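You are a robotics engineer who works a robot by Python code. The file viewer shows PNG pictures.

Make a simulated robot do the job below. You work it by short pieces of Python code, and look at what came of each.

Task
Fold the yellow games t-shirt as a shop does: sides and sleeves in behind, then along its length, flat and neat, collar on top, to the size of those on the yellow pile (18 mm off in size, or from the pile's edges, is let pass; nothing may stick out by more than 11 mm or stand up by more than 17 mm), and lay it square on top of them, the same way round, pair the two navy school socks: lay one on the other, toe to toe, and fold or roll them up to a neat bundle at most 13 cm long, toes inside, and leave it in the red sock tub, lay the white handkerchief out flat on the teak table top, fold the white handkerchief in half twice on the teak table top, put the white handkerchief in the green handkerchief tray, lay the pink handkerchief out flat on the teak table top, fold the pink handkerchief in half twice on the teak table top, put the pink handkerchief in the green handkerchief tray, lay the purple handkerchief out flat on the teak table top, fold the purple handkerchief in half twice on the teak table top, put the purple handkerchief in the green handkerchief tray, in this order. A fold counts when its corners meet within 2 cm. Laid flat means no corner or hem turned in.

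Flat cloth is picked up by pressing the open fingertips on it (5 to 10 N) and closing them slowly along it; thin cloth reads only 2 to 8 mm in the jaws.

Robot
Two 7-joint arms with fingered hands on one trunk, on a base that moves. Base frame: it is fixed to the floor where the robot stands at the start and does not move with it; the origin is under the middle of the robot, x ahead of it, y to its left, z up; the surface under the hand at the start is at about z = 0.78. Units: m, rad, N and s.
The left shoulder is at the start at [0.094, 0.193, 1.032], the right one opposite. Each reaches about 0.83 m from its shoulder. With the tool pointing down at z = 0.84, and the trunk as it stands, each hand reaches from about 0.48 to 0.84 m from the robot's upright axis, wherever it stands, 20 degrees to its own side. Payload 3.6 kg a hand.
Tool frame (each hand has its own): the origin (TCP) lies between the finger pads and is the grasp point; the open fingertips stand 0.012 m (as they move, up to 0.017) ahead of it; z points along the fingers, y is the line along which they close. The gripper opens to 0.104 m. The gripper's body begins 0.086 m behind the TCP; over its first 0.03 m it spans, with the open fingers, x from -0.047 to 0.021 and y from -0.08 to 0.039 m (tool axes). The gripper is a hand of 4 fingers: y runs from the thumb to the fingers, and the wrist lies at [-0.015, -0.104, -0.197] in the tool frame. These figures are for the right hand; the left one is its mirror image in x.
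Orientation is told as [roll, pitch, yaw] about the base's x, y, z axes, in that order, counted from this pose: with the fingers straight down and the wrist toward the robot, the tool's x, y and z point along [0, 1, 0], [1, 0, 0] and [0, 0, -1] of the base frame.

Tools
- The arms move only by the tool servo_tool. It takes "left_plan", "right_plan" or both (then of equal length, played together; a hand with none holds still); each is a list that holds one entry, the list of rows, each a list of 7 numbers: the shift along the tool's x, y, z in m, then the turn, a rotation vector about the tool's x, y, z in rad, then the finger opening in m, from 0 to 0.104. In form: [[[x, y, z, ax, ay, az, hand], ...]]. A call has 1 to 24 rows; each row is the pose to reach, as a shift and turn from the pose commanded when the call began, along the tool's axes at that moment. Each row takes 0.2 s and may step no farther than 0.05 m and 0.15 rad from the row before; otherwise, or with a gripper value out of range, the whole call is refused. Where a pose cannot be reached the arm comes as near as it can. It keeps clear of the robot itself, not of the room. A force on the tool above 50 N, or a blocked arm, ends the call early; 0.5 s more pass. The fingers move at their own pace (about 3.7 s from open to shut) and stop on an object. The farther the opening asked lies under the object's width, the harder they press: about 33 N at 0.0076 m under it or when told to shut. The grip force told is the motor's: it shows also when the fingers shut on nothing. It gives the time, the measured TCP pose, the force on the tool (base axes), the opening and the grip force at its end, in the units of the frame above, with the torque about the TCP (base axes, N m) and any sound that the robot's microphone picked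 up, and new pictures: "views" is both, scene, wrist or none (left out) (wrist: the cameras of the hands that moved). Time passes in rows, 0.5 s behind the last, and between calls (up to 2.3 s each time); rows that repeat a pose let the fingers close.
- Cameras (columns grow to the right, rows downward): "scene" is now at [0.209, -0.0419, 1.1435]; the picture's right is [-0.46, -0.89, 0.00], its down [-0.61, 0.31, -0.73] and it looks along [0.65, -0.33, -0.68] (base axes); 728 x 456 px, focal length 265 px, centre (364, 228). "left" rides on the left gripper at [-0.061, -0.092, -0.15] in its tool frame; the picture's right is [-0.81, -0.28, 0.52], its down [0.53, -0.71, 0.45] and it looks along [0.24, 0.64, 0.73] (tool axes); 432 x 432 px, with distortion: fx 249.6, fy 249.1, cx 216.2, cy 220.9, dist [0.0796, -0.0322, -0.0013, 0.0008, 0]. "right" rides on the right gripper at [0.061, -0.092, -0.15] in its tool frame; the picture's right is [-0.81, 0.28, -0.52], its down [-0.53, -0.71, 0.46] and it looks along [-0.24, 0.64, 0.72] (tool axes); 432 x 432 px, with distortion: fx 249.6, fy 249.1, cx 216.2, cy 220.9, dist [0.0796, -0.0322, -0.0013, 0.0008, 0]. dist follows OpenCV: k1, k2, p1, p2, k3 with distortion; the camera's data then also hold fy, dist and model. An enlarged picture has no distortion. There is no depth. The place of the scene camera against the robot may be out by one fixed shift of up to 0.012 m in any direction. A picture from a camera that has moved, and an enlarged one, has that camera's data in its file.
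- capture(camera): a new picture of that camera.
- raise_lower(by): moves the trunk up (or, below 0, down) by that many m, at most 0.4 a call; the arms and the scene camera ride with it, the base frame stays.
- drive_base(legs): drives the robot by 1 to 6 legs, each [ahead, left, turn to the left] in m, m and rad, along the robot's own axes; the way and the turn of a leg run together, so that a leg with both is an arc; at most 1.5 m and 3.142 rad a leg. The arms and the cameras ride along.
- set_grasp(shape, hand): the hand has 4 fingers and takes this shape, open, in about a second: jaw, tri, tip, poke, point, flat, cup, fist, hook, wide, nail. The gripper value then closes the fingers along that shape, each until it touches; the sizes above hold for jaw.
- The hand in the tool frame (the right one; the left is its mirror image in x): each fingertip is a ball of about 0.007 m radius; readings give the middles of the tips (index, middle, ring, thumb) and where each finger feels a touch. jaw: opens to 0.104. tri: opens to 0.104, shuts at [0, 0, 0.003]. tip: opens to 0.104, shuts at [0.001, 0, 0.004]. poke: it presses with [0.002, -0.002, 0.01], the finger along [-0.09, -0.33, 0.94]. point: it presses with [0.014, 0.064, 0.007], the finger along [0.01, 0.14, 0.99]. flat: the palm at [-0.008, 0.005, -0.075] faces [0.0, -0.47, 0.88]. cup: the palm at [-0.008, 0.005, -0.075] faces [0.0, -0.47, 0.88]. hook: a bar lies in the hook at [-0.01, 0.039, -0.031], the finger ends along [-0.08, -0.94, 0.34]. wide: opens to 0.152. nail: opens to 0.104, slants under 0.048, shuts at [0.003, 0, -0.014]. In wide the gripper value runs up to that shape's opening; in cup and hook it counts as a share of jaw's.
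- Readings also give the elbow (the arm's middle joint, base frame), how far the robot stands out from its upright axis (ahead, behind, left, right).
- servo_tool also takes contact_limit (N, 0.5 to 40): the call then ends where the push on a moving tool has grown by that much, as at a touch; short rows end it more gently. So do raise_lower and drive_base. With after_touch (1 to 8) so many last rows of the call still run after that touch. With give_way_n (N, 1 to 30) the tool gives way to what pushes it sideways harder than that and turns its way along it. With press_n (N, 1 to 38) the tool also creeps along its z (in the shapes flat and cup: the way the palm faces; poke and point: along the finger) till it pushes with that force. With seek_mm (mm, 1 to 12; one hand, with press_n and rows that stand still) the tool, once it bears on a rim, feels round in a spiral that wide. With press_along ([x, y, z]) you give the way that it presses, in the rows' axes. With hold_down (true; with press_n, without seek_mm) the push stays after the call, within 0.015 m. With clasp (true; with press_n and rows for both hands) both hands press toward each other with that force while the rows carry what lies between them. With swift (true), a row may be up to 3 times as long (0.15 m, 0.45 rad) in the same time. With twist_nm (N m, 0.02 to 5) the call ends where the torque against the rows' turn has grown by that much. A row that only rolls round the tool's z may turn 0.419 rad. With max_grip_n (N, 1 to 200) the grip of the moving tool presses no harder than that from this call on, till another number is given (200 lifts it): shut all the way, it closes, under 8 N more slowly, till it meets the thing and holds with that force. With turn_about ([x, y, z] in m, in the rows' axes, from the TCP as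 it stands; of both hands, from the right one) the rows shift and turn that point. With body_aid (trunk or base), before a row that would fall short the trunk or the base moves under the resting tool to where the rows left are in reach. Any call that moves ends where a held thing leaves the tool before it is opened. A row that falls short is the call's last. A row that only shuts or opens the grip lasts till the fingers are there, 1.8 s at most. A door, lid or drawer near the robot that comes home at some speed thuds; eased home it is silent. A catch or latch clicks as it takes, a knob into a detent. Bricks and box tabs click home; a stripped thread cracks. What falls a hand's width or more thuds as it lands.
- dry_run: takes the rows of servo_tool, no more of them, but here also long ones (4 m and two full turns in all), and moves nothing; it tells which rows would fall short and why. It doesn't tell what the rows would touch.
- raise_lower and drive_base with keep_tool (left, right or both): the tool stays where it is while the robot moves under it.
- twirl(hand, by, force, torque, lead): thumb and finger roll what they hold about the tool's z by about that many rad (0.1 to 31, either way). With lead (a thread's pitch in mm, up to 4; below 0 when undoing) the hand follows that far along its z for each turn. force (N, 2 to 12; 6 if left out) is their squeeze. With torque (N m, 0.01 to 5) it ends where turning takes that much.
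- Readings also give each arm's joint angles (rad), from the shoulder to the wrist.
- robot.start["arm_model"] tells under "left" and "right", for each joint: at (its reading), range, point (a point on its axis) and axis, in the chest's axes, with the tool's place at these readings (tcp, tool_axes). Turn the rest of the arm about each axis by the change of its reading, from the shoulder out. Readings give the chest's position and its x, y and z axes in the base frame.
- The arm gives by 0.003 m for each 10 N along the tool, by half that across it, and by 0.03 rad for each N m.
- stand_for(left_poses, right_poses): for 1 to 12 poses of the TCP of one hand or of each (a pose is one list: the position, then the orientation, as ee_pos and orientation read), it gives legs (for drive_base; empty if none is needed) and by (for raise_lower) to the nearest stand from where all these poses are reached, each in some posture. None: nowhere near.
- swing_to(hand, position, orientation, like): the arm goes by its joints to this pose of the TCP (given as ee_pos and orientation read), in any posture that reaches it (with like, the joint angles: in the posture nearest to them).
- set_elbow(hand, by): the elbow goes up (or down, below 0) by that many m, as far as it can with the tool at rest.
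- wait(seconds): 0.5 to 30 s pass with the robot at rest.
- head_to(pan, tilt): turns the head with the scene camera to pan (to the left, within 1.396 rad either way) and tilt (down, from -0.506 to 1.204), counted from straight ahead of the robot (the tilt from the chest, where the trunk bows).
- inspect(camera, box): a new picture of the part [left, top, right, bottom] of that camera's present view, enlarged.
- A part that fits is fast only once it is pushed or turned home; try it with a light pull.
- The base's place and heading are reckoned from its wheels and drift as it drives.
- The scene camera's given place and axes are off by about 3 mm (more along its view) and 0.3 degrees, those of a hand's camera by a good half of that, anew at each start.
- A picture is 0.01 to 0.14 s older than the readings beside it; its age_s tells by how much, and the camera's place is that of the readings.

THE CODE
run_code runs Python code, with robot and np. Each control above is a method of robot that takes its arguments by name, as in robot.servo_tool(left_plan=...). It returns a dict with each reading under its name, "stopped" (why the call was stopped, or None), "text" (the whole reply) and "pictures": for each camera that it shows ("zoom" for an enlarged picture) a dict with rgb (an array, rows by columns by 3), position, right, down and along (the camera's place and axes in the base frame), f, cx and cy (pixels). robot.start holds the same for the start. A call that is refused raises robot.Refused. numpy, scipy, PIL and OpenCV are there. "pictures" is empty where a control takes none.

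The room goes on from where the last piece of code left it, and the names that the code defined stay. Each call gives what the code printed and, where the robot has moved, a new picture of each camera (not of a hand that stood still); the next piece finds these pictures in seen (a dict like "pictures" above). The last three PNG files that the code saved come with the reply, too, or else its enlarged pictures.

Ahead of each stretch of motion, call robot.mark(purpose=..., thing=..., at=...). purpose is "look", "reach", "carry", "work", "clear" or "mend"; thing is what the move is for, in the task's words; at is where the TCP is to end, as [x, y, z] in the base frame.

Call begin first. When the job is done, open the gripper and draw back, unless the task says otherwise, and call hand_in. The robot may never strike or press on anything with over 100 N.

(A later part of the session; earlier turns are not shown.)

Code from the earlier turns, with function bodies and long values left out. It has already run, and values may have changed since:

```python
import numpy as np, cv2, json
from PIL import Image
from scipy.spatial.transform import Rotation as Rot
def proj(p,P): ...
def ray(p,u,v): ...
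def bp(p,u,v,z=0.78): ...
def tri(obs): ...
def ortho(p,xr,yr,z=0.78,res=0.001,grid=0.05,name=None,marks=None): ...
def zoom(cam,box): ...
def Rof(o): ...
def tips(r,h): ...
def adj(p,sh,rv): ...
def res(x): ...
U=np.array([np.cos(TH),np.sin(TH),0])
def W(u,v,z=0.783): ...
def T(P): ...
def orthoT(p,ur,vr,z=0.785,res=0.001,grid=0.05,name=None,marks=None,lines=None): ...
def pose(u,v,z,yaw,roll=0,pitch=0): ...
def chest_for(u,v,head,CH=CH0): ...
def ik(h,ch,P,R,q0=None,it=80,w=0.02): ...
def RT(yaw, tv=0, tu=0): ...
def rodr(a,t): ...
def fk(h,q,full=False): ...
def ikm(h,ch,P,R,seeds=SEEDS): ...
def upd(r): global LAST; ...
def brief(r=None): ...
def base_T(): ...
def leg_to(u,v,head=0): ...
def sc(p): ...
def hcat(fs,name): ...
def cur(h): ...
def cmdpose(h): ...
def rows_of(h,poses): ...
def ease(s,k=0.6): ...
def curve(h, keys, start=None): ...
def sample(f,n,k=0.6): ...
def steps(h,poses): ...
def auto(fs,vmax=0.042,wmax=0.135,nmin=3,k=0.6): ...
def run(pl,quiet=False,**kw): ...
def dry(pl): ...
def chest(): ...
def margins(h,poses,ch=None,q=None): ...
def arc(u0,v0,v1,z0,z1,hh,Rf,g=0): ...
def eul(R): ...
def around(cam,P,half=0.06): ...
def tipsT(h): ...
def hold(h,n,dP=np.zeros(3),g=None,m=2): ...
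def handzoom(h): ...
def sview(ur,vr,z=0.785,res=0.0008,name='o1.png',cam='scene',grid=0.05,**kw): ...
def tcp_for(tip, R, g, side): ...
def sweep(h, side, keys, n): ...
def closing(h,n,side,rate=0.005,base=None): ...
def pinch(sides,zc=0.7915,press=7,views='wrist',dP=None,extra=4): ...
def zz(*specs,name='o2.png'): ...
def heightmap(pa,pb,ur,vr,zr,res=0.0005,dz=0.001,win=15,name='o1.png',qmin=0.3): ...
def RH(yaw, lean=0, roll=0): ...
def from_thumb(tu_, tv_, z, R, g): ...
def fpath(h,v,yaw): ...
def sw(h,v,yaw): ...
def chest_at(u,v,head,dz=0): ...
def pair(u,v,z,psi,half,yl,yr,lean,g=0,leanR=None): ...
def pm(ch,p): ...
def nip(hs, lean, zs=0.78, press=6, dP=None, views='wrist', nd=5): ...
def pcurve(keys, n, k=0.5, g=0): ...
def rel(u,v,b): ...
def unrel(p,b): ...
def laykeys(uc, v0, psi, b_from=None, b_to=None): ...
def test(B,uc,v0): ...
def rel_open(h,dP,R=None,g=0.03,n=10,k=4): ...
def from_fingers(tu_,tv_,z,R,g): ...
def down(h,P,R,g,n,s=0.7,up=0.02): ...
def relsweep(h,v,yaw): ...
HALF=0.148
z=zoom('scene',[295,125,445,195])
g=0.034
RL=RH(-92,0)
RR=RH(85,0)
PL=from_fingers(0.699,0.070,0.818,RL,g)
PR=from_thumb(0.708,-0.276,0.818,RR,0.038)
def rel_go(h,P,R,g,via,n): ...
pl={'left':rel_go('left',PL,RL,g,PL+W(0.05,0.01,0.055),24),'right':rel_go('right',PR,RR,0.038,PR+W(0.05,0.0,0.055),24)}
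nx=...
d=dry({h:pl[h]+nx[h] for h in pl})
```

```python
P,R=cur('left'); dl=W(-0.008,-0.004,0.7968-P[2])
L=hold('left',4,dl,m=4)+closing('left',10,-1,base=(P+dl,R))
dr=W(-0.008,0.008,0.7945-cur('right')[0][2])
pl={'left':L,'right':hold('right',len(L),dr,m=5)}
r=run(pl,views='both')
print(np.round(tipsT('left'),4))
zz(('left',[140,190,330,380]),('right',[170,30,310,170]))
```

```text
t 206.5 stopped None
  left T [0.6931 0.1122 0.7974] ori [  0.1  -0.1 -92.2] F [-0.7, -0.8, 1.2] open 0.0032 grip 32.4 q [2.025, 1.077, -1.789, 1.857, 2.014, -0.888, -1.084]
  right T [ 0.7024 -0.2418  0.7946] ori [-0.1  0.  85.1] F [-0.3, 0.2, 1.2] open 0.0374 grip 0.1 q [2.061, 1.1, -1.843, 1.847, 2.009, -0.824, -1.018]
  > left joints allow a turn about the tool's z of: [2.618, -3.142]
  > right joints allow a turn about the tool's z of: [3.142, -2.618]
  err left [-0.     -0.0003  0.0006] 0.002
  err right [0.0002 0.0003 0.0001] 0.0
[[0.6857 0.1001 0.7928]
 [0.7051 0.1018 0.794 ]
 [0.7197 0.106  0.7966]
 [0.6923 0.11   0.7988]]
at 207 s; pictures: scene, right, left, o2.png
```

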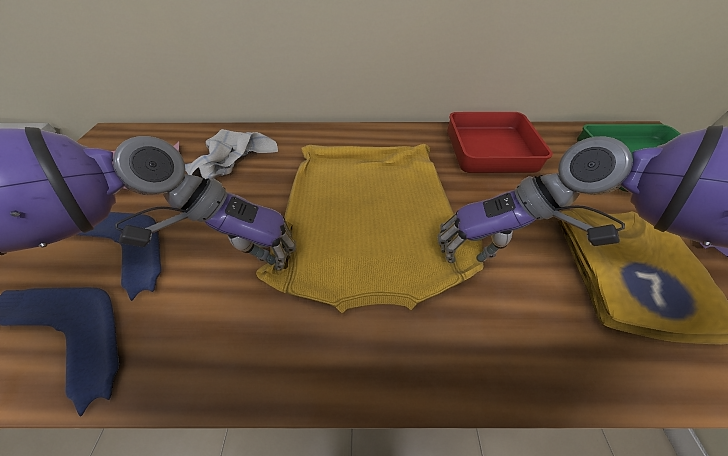

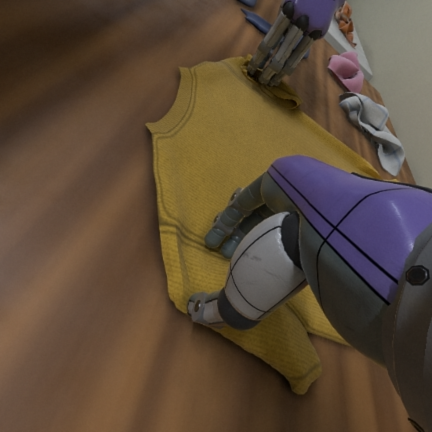

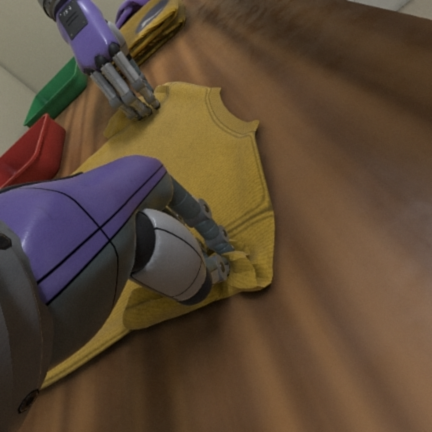

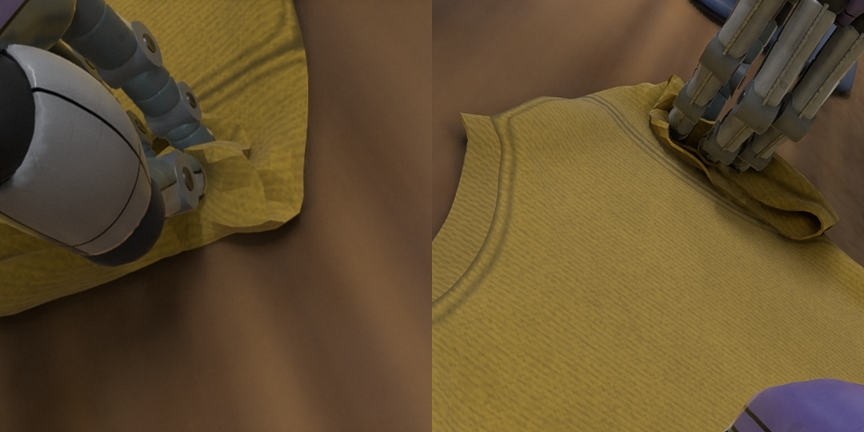

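```python
fL=curve('left',[(0.5,W(0.70,0.135,0.825),RH(-92,12),0),(1,W(0.712,0.168,0.808),RH(-92,25),0)])
pl={'left':sample(fL,7),'right':hold('right',7,W(0,0,-0.001))}
r=run(pl,views='both')
z=sview((0.55,1.1),(-0.36,0.26),z=0.786,res=0.0008,name='o1.png')
zz(('left',[120,170,350,400]),('scene',[215,205,335,305]))
```

```text
t 208.6 stopped None
  left T [0.7122 0.1682 0.8075] ori [  0.2 -25.  -92.1] F [-0.5, -1.5, 0.1] open 0.0022 grip 33.2 q [1.773, 1.155, -1.606, 1.473, 2.646, -1.133, -1.787]
  right T [ 0.7024 -0.2417  0.7938] ori [-0.1  0.  85.1] F [0.0, 0.4, 1.3] open 0.0388 grip 0.2 q [2.056, 1.098, -1.845, 1.845, 2.011, -0.82, -1.021]
  > left joints allow a turn about the tool's z of: [1.92, -0.873]
  > right joints allow a turn about the tool's z of: [0.524, -2.618]
  err left [ 0.0002  0.0002 -0.0005] 0.003
  err right [-0.      0.0001  0.0002] 0.0
at 209 s; pictures: scene, left, o1.png, o2.png
```

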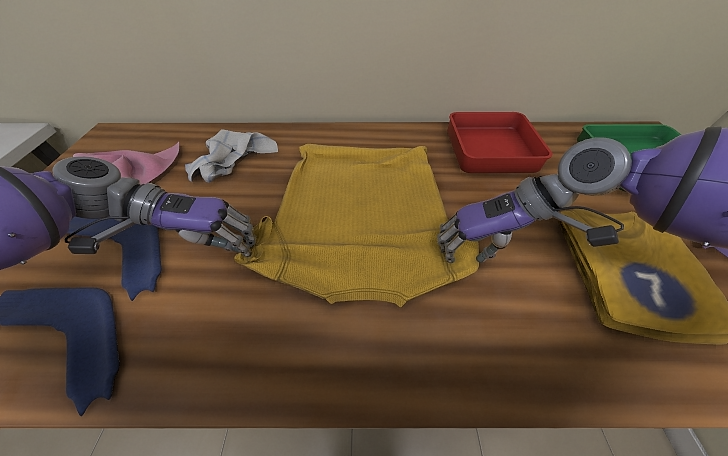

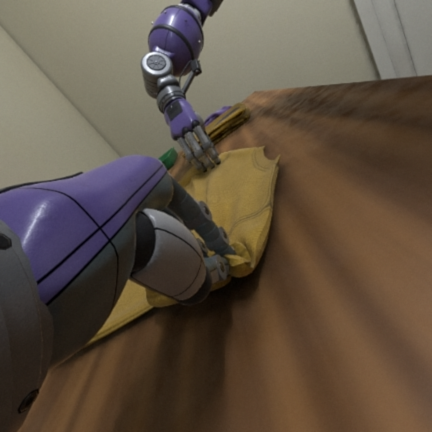

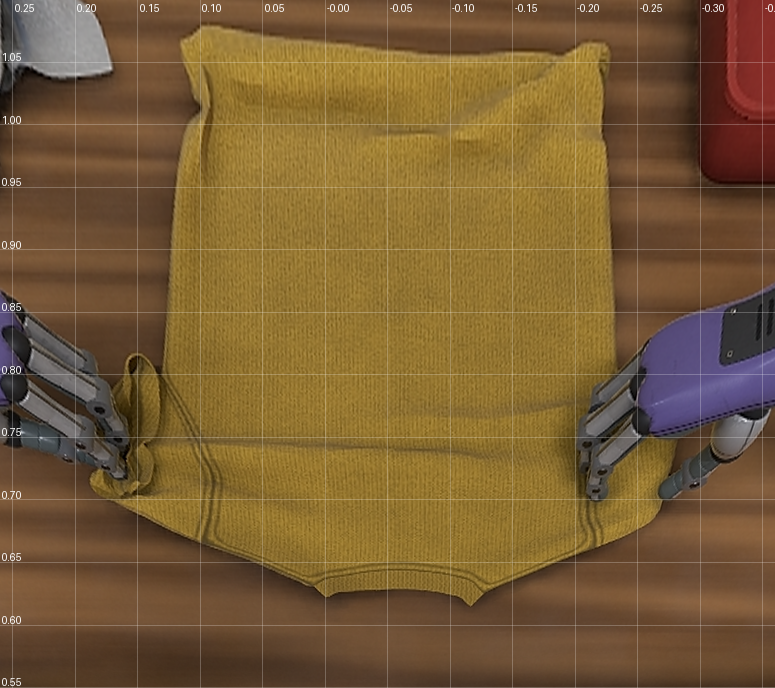

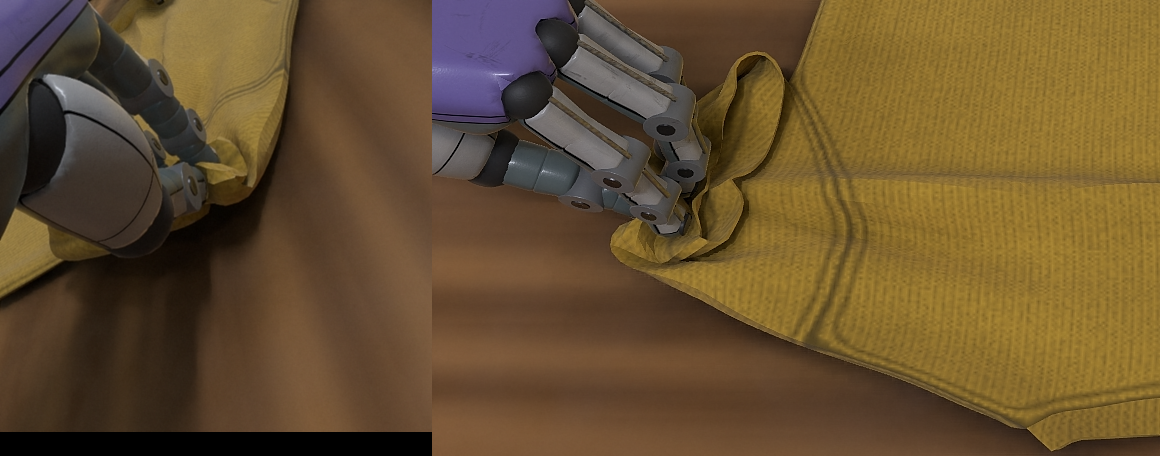

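```python
tr=T(cur('right')[0])
pl={'left':sample(curve('left',[(1,W(0.572,0.158,0.803),RH(-92,15),0)]),10,0.5),'right':sample(curve('right',[(0.1,W(tr[0]-0.003,tr[1],0.7926),None,None),(1,W(tr[0]-0.133,tr[1],0.7926),RH(88,0),None)]),10,0.5)}
d=dry(pl)
if 'short' not in d['text']:
    r=run(pl,views='both')
    z=sview((0.44,1.1),(-0.36,0.26),z=0.786,res=0.0008,name='o1.png')
```

```text
every row is in reach
left fingertips at the last pose, as now bent (base frame): [[0.583, -0.01, 0.801], [0.602, -0.015, 0.802], [0.619, -0.013, 0.804], [0.593, -0.003, 0.805]]
right fingertips at the last pose, as now bent (base frame): [[0.487, -0.359, 0.789], [0.502, -0.364, 0.788], [0.518, -0.369, 0.791], [0.475, -0.411, 0.79]]
t 211.6 stopped None
  left T [0.5719 0.158  0.8029] ori [ -0.2 -15.2 -91.8] F [-0.2, -0.3, 0.3] open 0.001 grip 33.0 q [1.702, 1.531, -1.628, 2.117, 2.32, -0.848, -1.548]
  right T [ 0.5693 -0.2411  0.7931] ori [ 0.1 -0.2 87.5] F [0.7, -0.3, 3.7] open 0.0382 grip 0.1 q [1.991, 1.41, -1.878, 2.318, 1.731, -0.757, -0.841]
  > left joints allow a turn about the tool's z of: [2.793, -0.698]
  > right joints allow a turn about the tool's z of: [0.524, -3.491]
  err left [-0.0001  0.     -0.0001] 0.006
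  err right [-0.0001  0.0006  0.0005] 0.009
at 212 s; pictures: scene, right, left, o1.png
```

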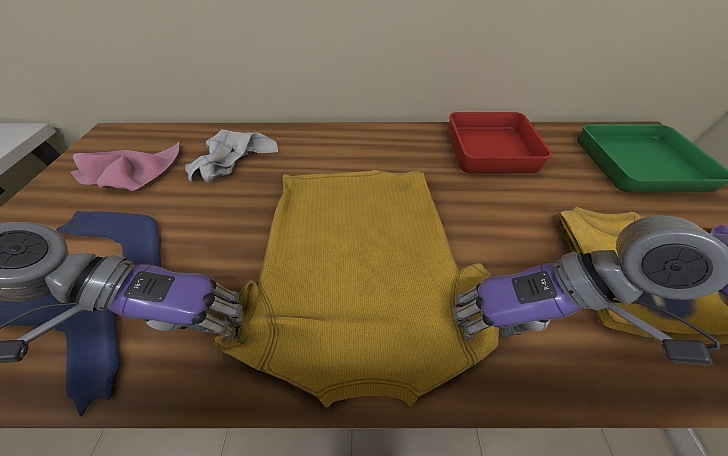

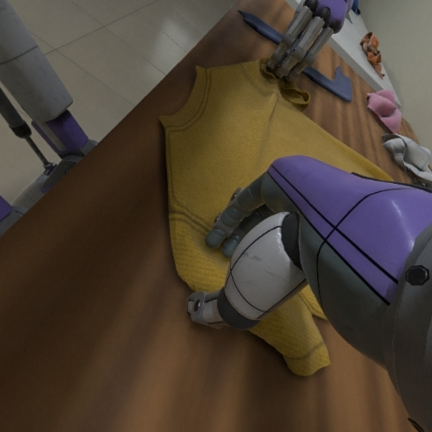

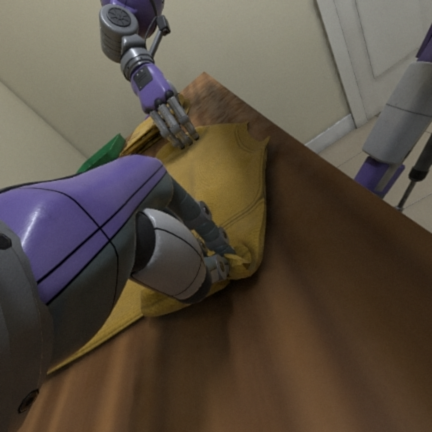

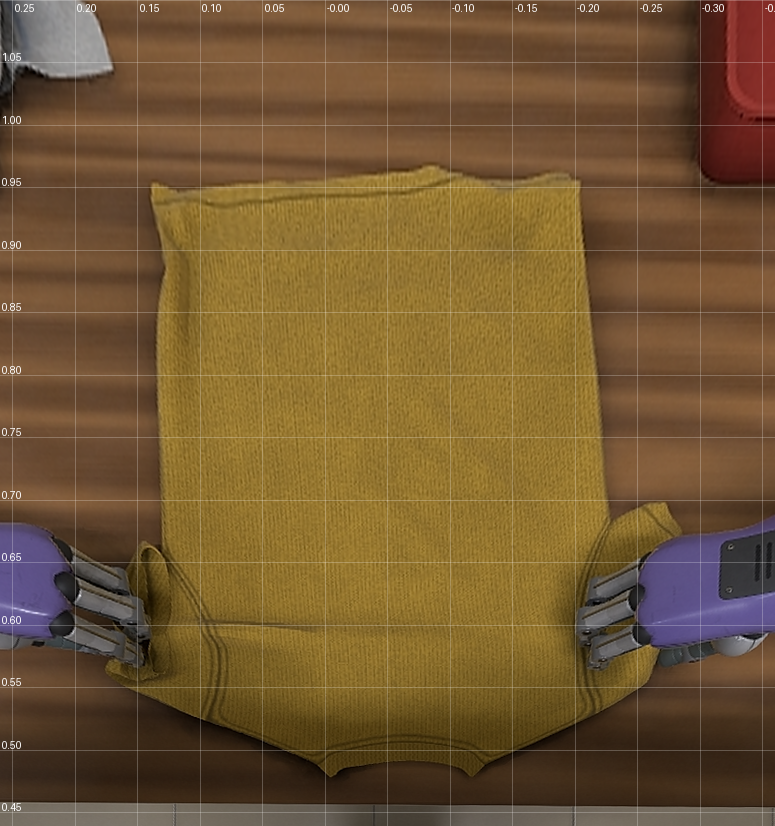

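```python
sL=sweep('left',+1,[(2/14,0.572,0.149,0.799,RH(-92,10),0.013),(5/14,0.578,0.158,0.794,RH(-97,-3),0.028),(11/14,0.607,0.228,0.7925,RH(-100,-5),0.034),(1,0.612,0.236,0.83,RH(-100,-5),0.034)],14)
pl={'left':sL}
d=dry(pl)
if 'short' not in d['text']:
    r=run(pl,views='both')
    z=sview((0.44,1.0),(-0.33,0.28),z=0.786,res=0.0008,name='o1.png')
    zz(('left',[170,170,400,400]),('scene',[170,265,320,385]))
```

```text
every row is in reach
left fingertips at the last pose, as now bent (base frame): [[0.652, 0.077, 0.83], [0.67, 0.071, 0.831], [0.687, 0.07, 0.836], [0.662, 0.082, 0.837]]
t 214.9 stopped None
  left T [0.6154 0.2591 0.8364] ori [   0.     5.2 -100.1] F [0.0, -0.1, -0.3] open 0.0318 grip 0.0 q [1.817, 1.499, -1.445, 1.962, 2.032, -1.272, -1.407]
  right T [ 0.569  -0.241   0.7931] ori [ 0.2 -0.3 87.5] F [0.6, 0.1, 3.7] open 0.0382 grip 0.0 q [1.991, 1.41, -1.878, 2.318, 1.735, -0.757, -0.843]
  > left joints allow a turn about the tool's z of: [2.443, -1.571]
  err left [-0.0007 -0.0001  0.0008] 0.004
at 215 s; pictures: scene, left, o1.png, o2.png
```

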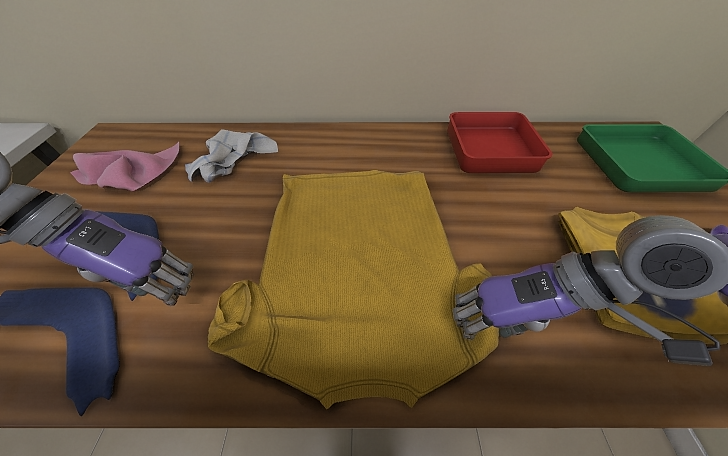

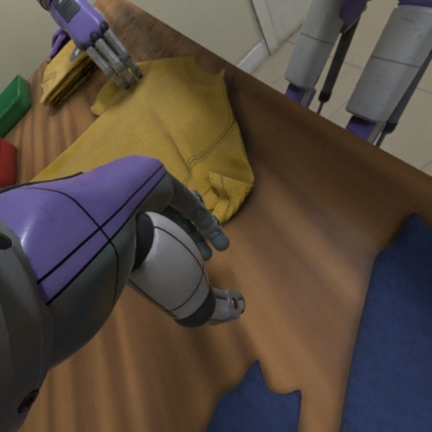

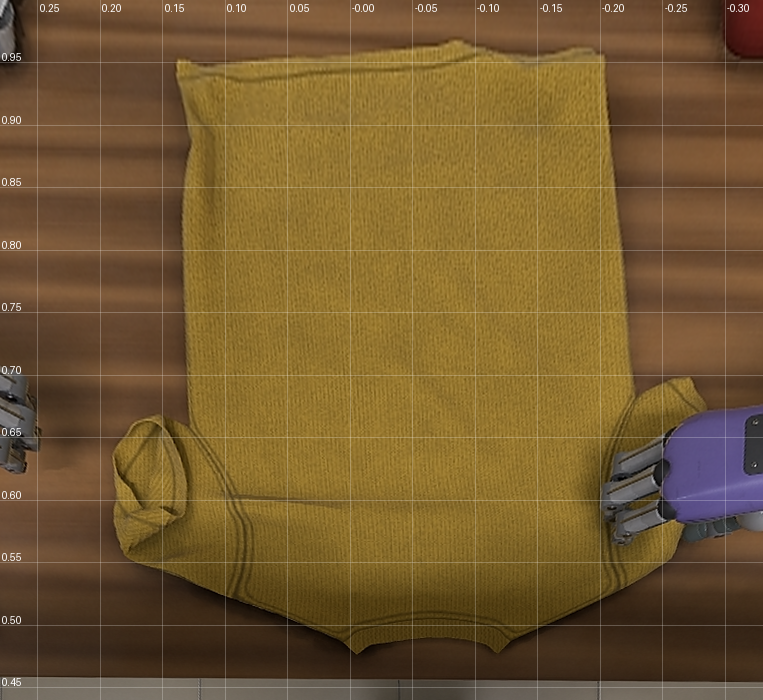

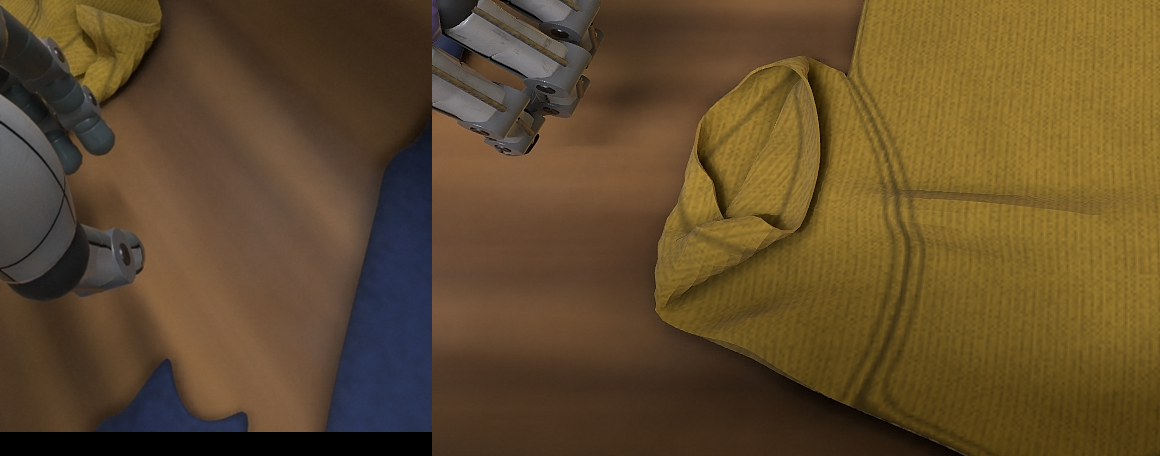

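```python
Q1=sc(zoom('scene',[185,270,305,360])); Q2=zoom('left',[180,135,270,225]); Q3=zoom('right',[235,30,325,120])
```

```text
at 215 s; pictures: 263_zoom.png, 264_zoom.png, 265_zoom.png
```

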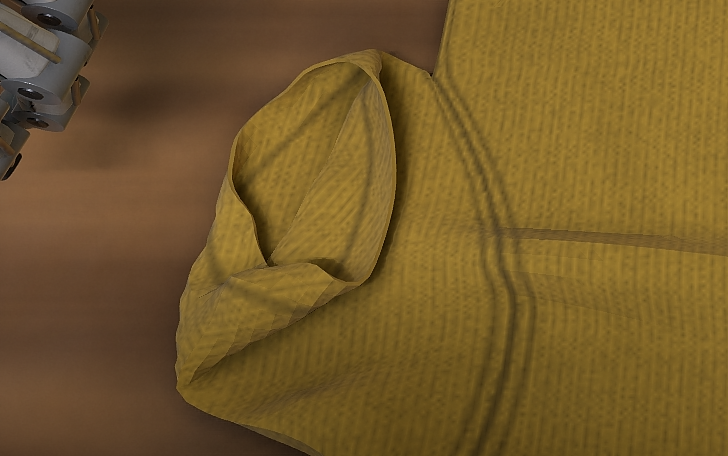

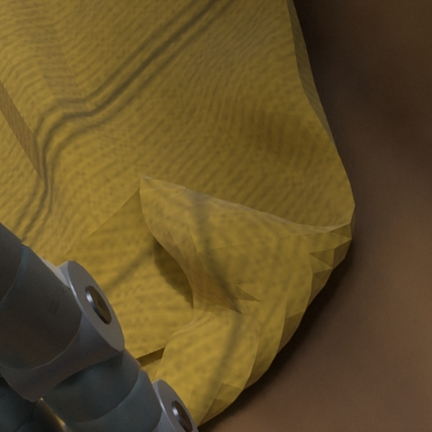

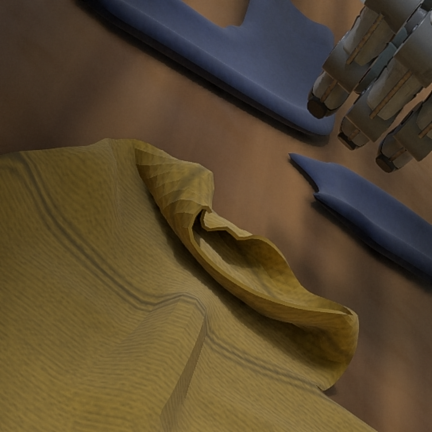

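```python
for k,obs in [('corner',[(Q1,362,283),(Q2,143,179),(Q3,190,243)]),('foldtip',[(Q1,180,390),(Q2,352,222),(Q3,135,143)]),('low',[(Q1,378,52),(Q3,355,312)]),('rimtop',[(Q1,308,264),(Q3,207,208)])]:
    X,e=tri(obs); print(k,np.round(T(X),4),np.round(e,4))
ch=chest(); print(base_T())
for yaw in(-45,-60,-75,-90):
    print('left hem',yaw,[round(float(ikm('left',ch,W(u,v,z),RH(yaw,l))[0]),2) for u,v,z,l in((0.925,0.10,0.793,0),(0.925,0.03,0.815,-8),(0.925,-0.06,0.803,3))])
for yaw in(70,90,110):
    print('right sleeve',yaw,[round(float(ikm('right',ch,W(u,v,z),RH(yaw,l))[0]),2) for u,v,z,l in((0.58,0.145,0.80,0),(0.58,0.20,0.82,0),(0.58,0.04,0.92,10),(0.59,-0.12,0.81,35))])
```

```text
corner [0.5824 0.1302 0.7933] [0.0021 0.0032 0.0012]
foldtip [0.5532 0.1791 0.7897] [0.0024 0.0024 0.0012]
low [0.6501 0.1383 0.8095] [0.0042 0.0042]
rimtop [0.5854 0.1448 0.801 ] [0.0024 0.0024]
(np.float64(0.2503572755788832), np.float64(-0.0547923768851026), np.float64(-0.09904358658455796))
left hem -45 [0.99, 0.78, 0.72]
left hem -60 [0.8, 0.71, 0.65]
left hem -75 [0.39, 0.44, 0.44]
left hem -90 [-0.03, -0.02, -0.03]
right sleeve 70 [0.46, 0.29, 0.1, 0.19]
right sleeve 90 [0.48, 0.31, 0.25, 0.4]
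right sleeve 110 [0.45, 0.27, 0.43, 0.62]
at 215 s; pictures: none, as the robot has not moved
```

```python
gC=0.026; gH=0.034
RR=RH(35,0); RL=RH(-72,0)
PR=W(0.579,0.143,0.822); PL=from_thumb(0.910,0.130,0.812,RL,gH)
fR=curve('right',[(0.15,W(0.57,-0.235,0.835),RH(87,0),gC),(0.5,W(0.60,-0.05,0.88),RH(80,0),gC),(0.85,PR+W(0,-0.012,0.03),RH(42,0),gC),(1,PR,RR,gC)])
fL=curve('left',[(0.5,W(0.80,0.20,0.88),RH(-85,0),gH),(0.85,PL+W(-0.01,0.006,0.03),RL,gH),(1,PL,RL,gH)])
app=auto({'left':fL,'right':fR},nmin=9); print(len(app['left']))
def Rs(s): return Rot.from_rotvec(U*np.radians(30*s)).as_matrix()@RH(35+40*s,0)
aS=sample(arc(0.59,0.143,-0.125,0.80,0.812,0.05,Rs),5)
aH=sample(arc(0.922,0.095,0.025,0.793,0.815,0.02,lambda s:RH(-72,-10*s)),5)
print(margins('left',app['left']+aH)); print(margins('right',app['right']+aS))
d=dry({'left':app['left']+aH,'right':app['right']+aS})
robot.mark(purpose='reach',thing='yellow games t-shirt',at=list(PR))
if 'short' not in d['text']:
    r=run(app,views='both')
    orthoT(r['pictures']['left'],(0.84,1.0),(0.02,0.18),z=0.786,res=0.0004,grid=0.02,name='a.png',marks=tipsT('left'))
    orthoT(r['pictures']['right'],(0.52,0.68),(0.06,0.22),z=0.796,res=0.0004,grid=0.02,name='b.png',marks=tipsT('right'))
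    hcat(['a.png','b.png'],'o1.png')
```

```text
22
[0.58, 0.61, 0.65, 0.64, 0.61, 0.59, 0.57, 0.56, 0.55, 0.55, 0.56, 0.57, 0.59, 0.61, 0.63, 0.65, 0.67, 0.68, 0.68, 0.69, 0.69, 0.67, 0.6, 0.64, 0.62, 0.57, 0.52]
[0.18, 0.17, 0.16, 0.14, 0.13, 0.11, 0.09, 0.09, 0.1, 0.13, 0.17, 0.17, 0.2, 0.25, 0.32, 0.38, 0.39, 0.35, 0.33, 0.32, 0.31, 0.3, 0.43, 0.18, 0.03, 0.15, 0.26]
every row is in reach
left fingertips at the last pose, as now bent (base frame): [[0.89, -0.248, 0.807], [0.907, -0.247, 0.807], [0.924, -0.247, 0.81], [0.894, -0.2, 0.816]]
right fingertips at the last pose, as now bent (base frame): [[0.542, -0.255, 0.822], [0.557, -0.263, 0.819], [0.571, -0.273, 0.82], [0.522, -0.298, 0.796]]
t 219.8 stopped None
  left T [0.9178 0.1067 0.8157] ori [ -0.2  -0.1 -72.2] F [0.0, -0.4, 0.0] open 0.0318 grip 0.1 q [1.909, 0.463, -1.375, 0.695, 1.965, -1.18, -1.182]
  right T [0.5779 0.1426 0.8205] ori [-0.3  0.1 35.5] F [-0.3, -0.2, 0.5] open 0.027 grip 0.2 q [1.798, -0.091, -1.655, 1.995, 0.602, -1.583, 1.426]
  > left joints allow a turn about the tool's z of: [0.175, -2.793]
  > right joints allow a turn about the tool's z of: [0.698, -2.618]
  err left [ 0.0004 -0.0004  0.0002] 0.005
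  err right [-0.0011 -0.0004 -0.0015] 0.01
at 220 s; pictures: scene, right, left, o1.png
```

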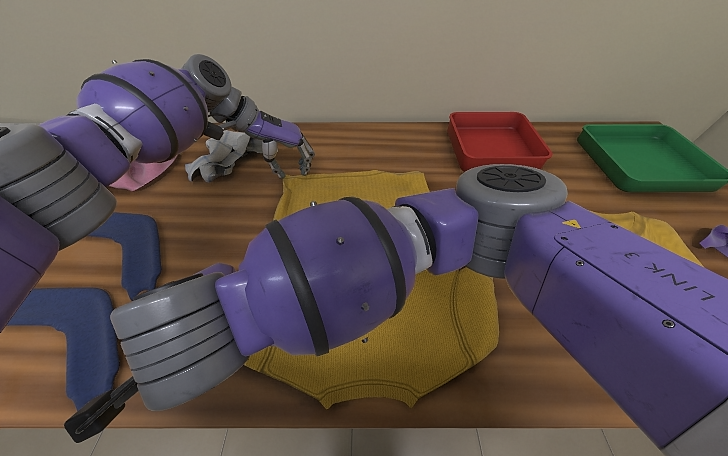

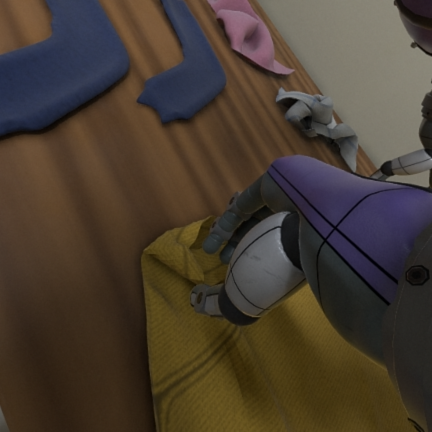

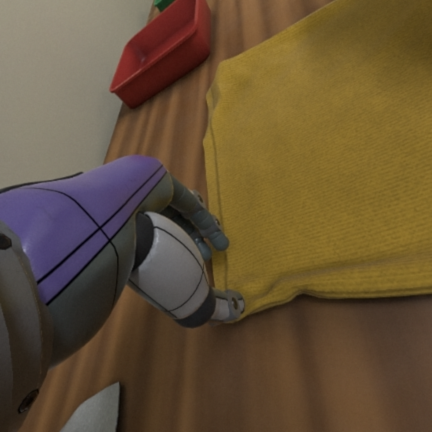

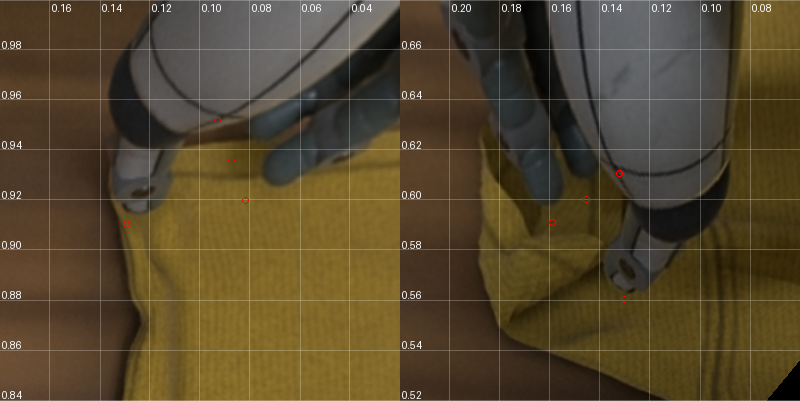

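```python
P,R=cur('left'); dl=W(0.002,-0.004,0.7906-P[2]); L=hold('left',5,dl,m=4)+closing('left',10,+1,base=(P+dl,R))
P,R=cur('right'); dr=W(0.002,0.001,0.7995-P[2]); Rr_=hold('right',5,dr,m=4)+closing('right',10,0,base=(P+dr,R))
robot.mark(purpose='work',thing='yellow games t-shirt',at=list(W(0.598,-0.125,0.81)))
r=run({'left':L,'right':Rr_},views='both')
zz(('left',[140,190,330,380]),('right',[110,190,300,380]))
z=sview((0.44,1.0),(-0.33,0.28),z=0.786,res=0.0008,name='o1.png')
```

```text
t 223.3 stopped None
  left T [0.924  0.0913 0.7927] ori [ -0.1  -0.2 -72.2] F [-0.9, 0.3, 4.6] open 0.0038 grip 33.1 q [1.881, 0.374, -1.363, 0.565, 1.967, -1.164, -1.246]
  right T [0.5794 0.1441 0.8004] ori [-0.2  0.  35.5] F [1.2, 0.4, 2.2] open 0.0 grip 33.1 q [1.658, -0.077, -1.621, 1.965, 0.489, -1.602, 1.326]
  > left joints allow a turn about the tool's z of: [0.0, -2.618]
  > right joints allow a turn about the tool's z of: [0.698, -2.443]
  err left [ 0.0005 -0.0001  0.0021] 0.002
  err right [-0.0006  0.0005  0.0009] 0.003
at 224 s; pictures: scene, right, left, o2.png, o1.png
```

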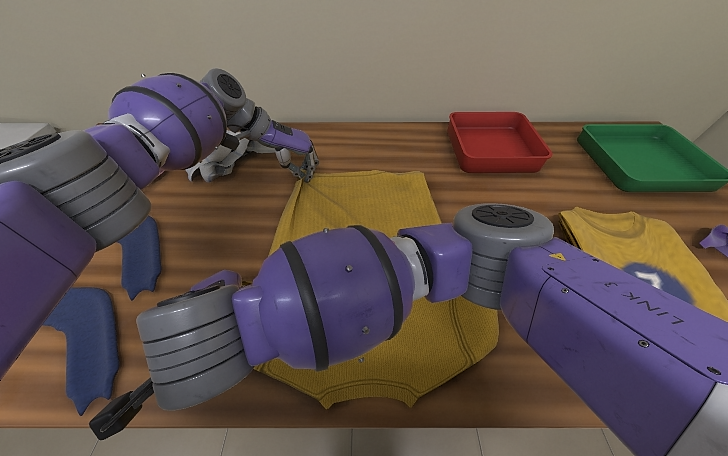

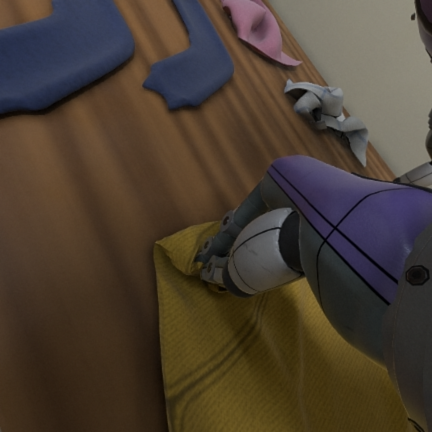

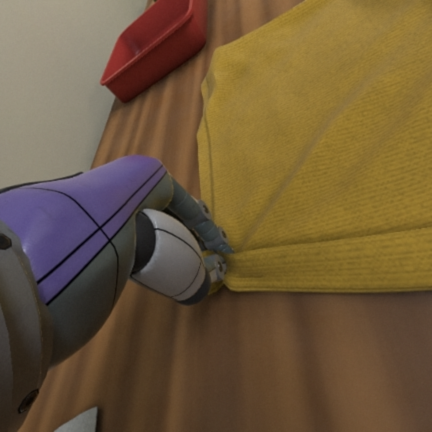

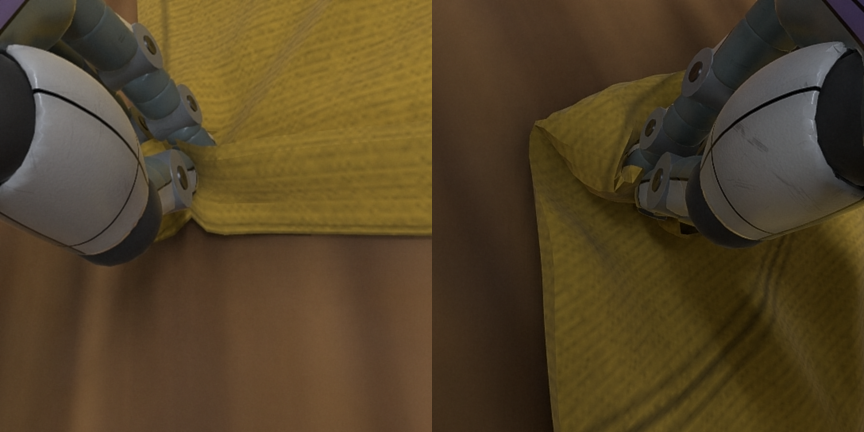

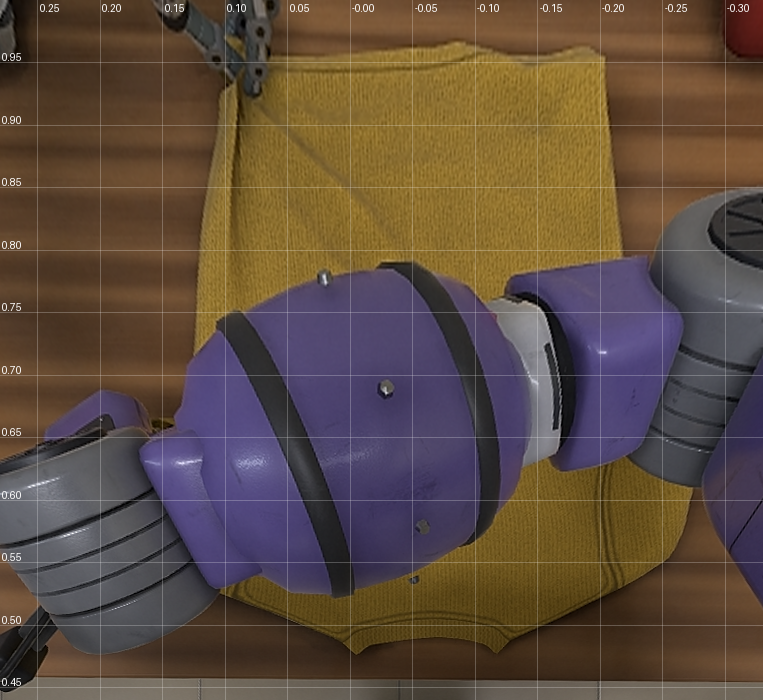

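```python
def Rv(yaw,tv,lean=0): return Rot.from_rotvec(U*np.radians(tv)).as_matrix()@RH(yaw,lean)
fR=curve('right',[(0.25,W(0.586,0.135,0.865),Rv(60,8),0),(0.5,W(0.592,0.05,0.91),Rv(85,22),0),(0.78,W(0.596,-0.06,0.88),Rv(90,32),0),(1,W(0.597,-0.115,0.818),Rv(85,36),0)])
tl=T(cur('left')[0])
pl={'right':sample(fR,16,0.4),'left':sample(arc(tl[0],tl[1],0.043,tl[2],0.815,0.016,lambda s:RH(-72,-10*s)),16,0.9)}
print(steps('right',pl['right']),margins('right',pl['right']))
d=dry(pl)
if 'short' not in d['text']:
    r=run(pl,views='both')
    z=sview((0.44,1.0),(-0.33,0.2),z=0.788,res=0.0008,name='o1.png')
    orthoT(r['pictures']['left'],(0.55,1.0),(-0.2,0.14),z=0.788,res=0.0008,grid=0.02,name='a.png',marks=tipsT('left'))
    orthoT(r['pictures']['right'],(0.45,0.9),(-0.2,0.14),z=0.79,res=0.0008,grid=0.02,name='b.png',marks=tipsT('right'))
    hcat(['a.png','b.png'],'o2.png')
```

```text
(np.float64(0.034180493509569435), np.float64(0.1527725872034294)) [0.36, 0.4, 0.44, 0.41, 0.38, 0.31, 0.25, 0.23, 0.2, 0.19, 0.21, 0.24, 0.27, 0.3, 0.34, 0.38]
every row is in reach
left fingertips at the last pose, as now bent (base frame): [[0.895, -0.216, 0.808], [0.913, -0.216, 0.808], [0.929, -0.209, 0.812], [0.902, -0.211, 0.815]]
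right fingertips at the last pose, as now bent (base frame): [[0.539, -0.264, 0.818], [0.556, -0.272, 0.816], [0.568, -0.281, 0.816], [0.544, -0.272, 0.816]]
Traceback (most recent call last):
  File "code85", line 9, in <module>
    r=run(pl,views='both')
  File "code15", line 40, in run
    r=upd(robot.servo_tool(**a,**kw))
          ~~~~~~~~~~~~~~~~^^^^^^^^^^
Refused: row 8 steps farther than a row can; nothing moved
at 224 s; pictures: scene
```

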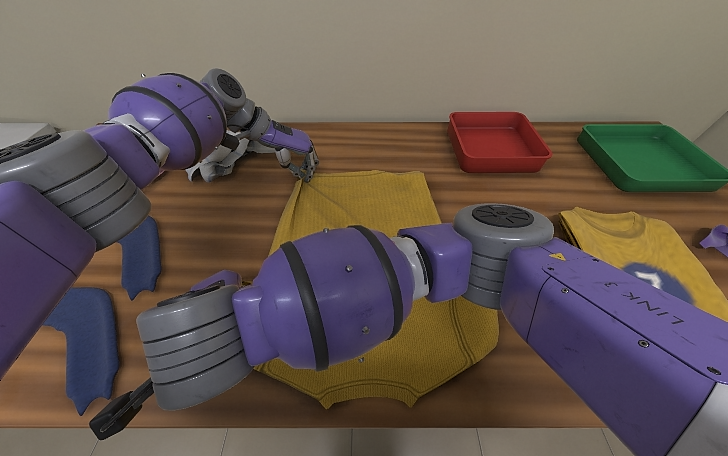

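```python
pl={'right':sample(fR,18,0.4),'left':sample(arc(tl[0],tl[1],0.043,tl[2],0.815,0.016,lambda s:RH(-72,-10*s)),18,0.9)}
print(steps('right',pl['right']))
r=run(pl,views='both')
z=sview((0.44,1.0),(-0.33,0.2),z=0.788,res=0.0008,name='o1.png')
orthoT(r['pictures']['left'],(0.55,1.0),(-0.2,0.14),z=0.788,res=0.0008,grid=0.02,name='a.png',marks=tipsT('left'))
orthoT(r['pictures']['right'],(0.45,0.9),(-0.2,0.14),z=0.79,res=0.0008,grid=0.02,name='b.png',marks=tipsT('right'))
hcat(['a.png','b.png'],'o2.png')
```

```text
(np.float64(0.030798237077534974), np.float64(0.1358915169589268))
t 228.5 stopped None
  left T [0.9232 0.0434 0.8142] ori [  0.1  10.1 -71.8] F [-0.4, -0.2, 0.1] open 0.0037 grip 33.5 q [1.97, 0.234, -1.459, 0.56, 1.822, -1.204, -1.018]
  right T [ 0.5968 -0.1154  0.818 ] ori [  3.6 -35.6  83.5] F [-0.1, 0.0, 0.4] open 0.0 grip 32.9 q [1.241, 1.183, -1.236, 2.14, 2.412, -0.529, -1.484]
  > left joints allow a turn about the tool's z of: [0.0, -2.269]
  > right joints allow a turn about the tool's z of: [0.524, -3.142]
  err right [-0.0002 -0.0004  0.    ] 0.007
  err left [-0.0007  0.0004 -0.0008] 0.004
at 229 s; pictures: scene, right, left, o1.png, o2.png
```

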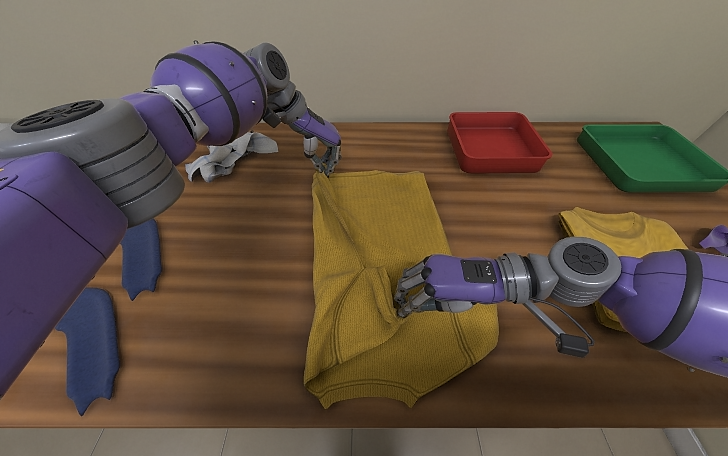

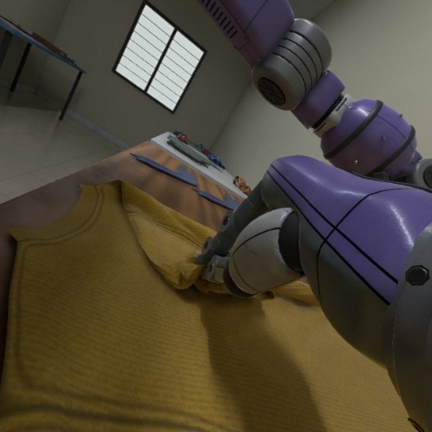

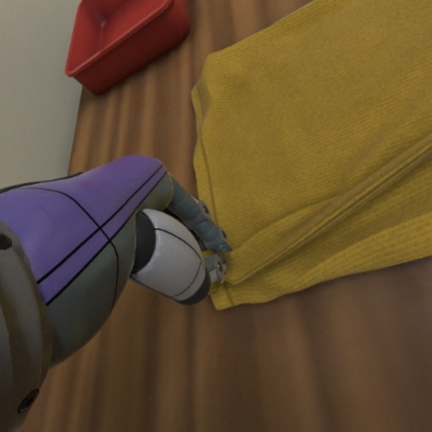

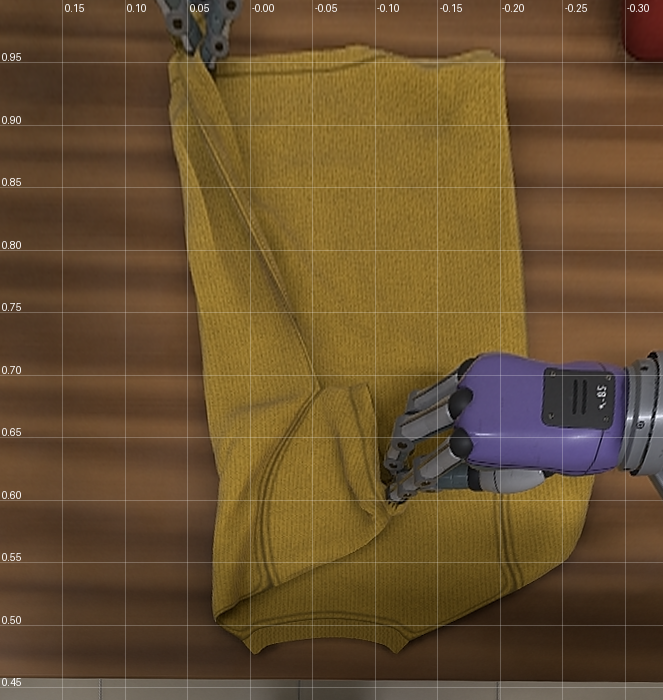

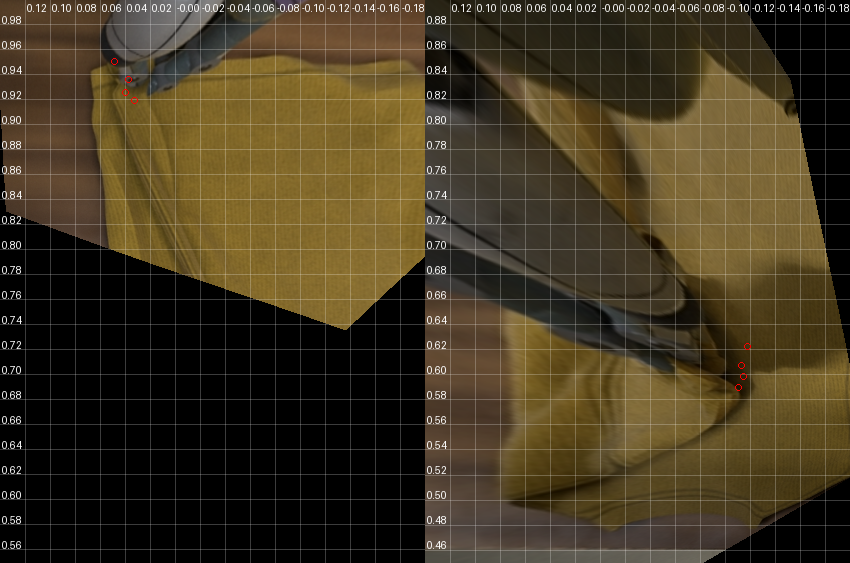

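```python
fR=curve('right',[(0.5,W(0.597,-0.062,0.862),Rv(85,32),0),(1,W(0.598,-0.094,0.810),Rv(85,30),0)])
A=sample(fR,8,0.4)
r=run({'right':A},quiet=True)
sR=sweep('right',+1,[(2/14,0.598,-0.088,0.811,Rv(85,28),0.013),(6/14,0.598,-0.096,0.802,Rv(88,12),0.028),(11/14,0.600,-0.135,0.7995,Rv(92,5),0.032),(1,0.60,-0.15,0.83,Rv(92,8),0.032)],14)
sL=sweep('left',-1,[(2/14,0.922,0.050,0.813,RH(-72,-8),0.013),(6/14,0.924,0.040,0.803,RH(-70,0),0.03),(11/14,0.926,-0.028,0.800,RH(-64,3),0.04),(1,0.926,-0.045,0.83,RH(-60,3),0.04)],14)
pl={'left':sL,'right':sR}
d=dry(pl)
robot.mark(purpose='clear',thing='yellow games t-shirt',at=list(sR[-1][0]))
if 'short' not in d['text']:
    r=run(pl,views='both')
    z=sview((0.44,1.0),(-0.33,0.2),z=0.788,res=0.0008,name='o1.png'); Image.fromarray(z['rgb']).save('o2.png')
```

```text
every row is in reach
left fingertips at the last pose, as now bent (base frame): [[0.882, -0.33, 0.831], [0.9, -0.326, 0.831], [0.915, -0.315, 0.833], [0.888, -0.322, 0.836]]
right fingertips at the last pose, as now bent (base frame): [[0.527, -0.323, 0.827], [0.545, -0.33, 0.826], [0.559, -0.336, 0.83], [0.535, -0.329, 0.828]]
t 233.9 stopped None
  left T [ 0.9394 -0.0683  0.8347] ori [  0.   -2.7 -59.9] F [-0.1, -0.3, -0.1] open 0.0394 grip 0.1 q [1.962, 0.188, -1.478, 0.74, 1.81, -0.894, -0.648]
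  right T [ 0.6005 -0.173   0.8305] ori [-0.1 -8.1 91.9] F [-0.2, -0.1, 0.5] open 0.0304 grip 0.0 q [1.792, 1.223, -1.539, 2.25, 1.85, -0.798, -0.829]
  > left joints allow a turn about the tool's z of: [0.175, -1.92]
  > right joints allow a turn about the tool's z of: [0.698, -3.142]
  err left [-0.     -0.0001 -0.0002] 0.006
  err right [-0.0003  0.0003  0.0002] 0.004
at 234 s; pictures: scene, right, left, o1.png, o2.png
```

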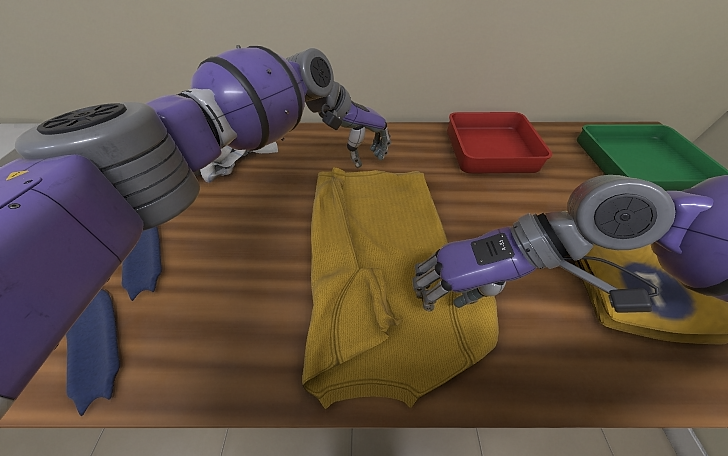

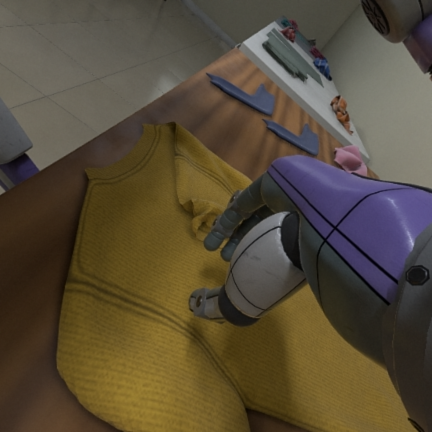

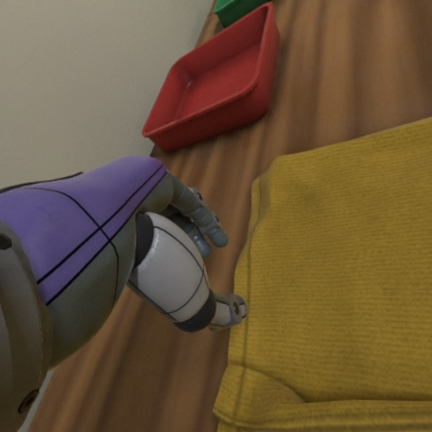

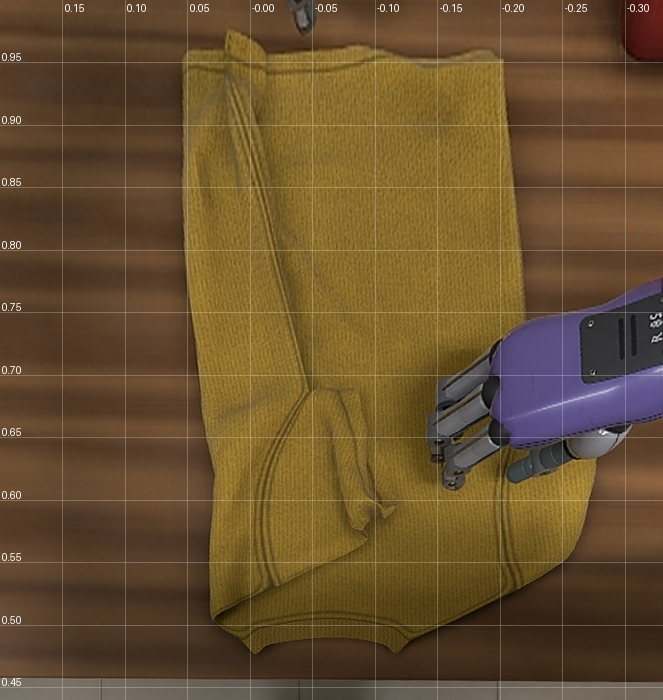

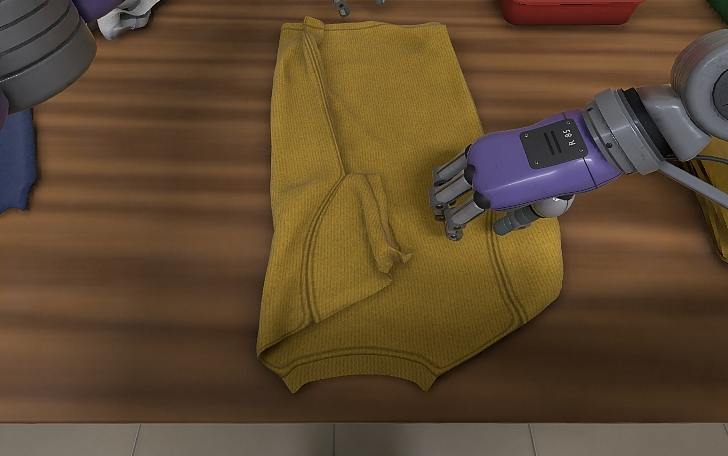

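```python
zz(('scene',[295,155,385,225]),('left',[190,330,320,432]))
z=zoom('scene',[380,155,470,225]); Image.fromarray(z['rgb']).save('o1.png')
```

```text
at 234 s; pictures: o2.png, o1.png
```

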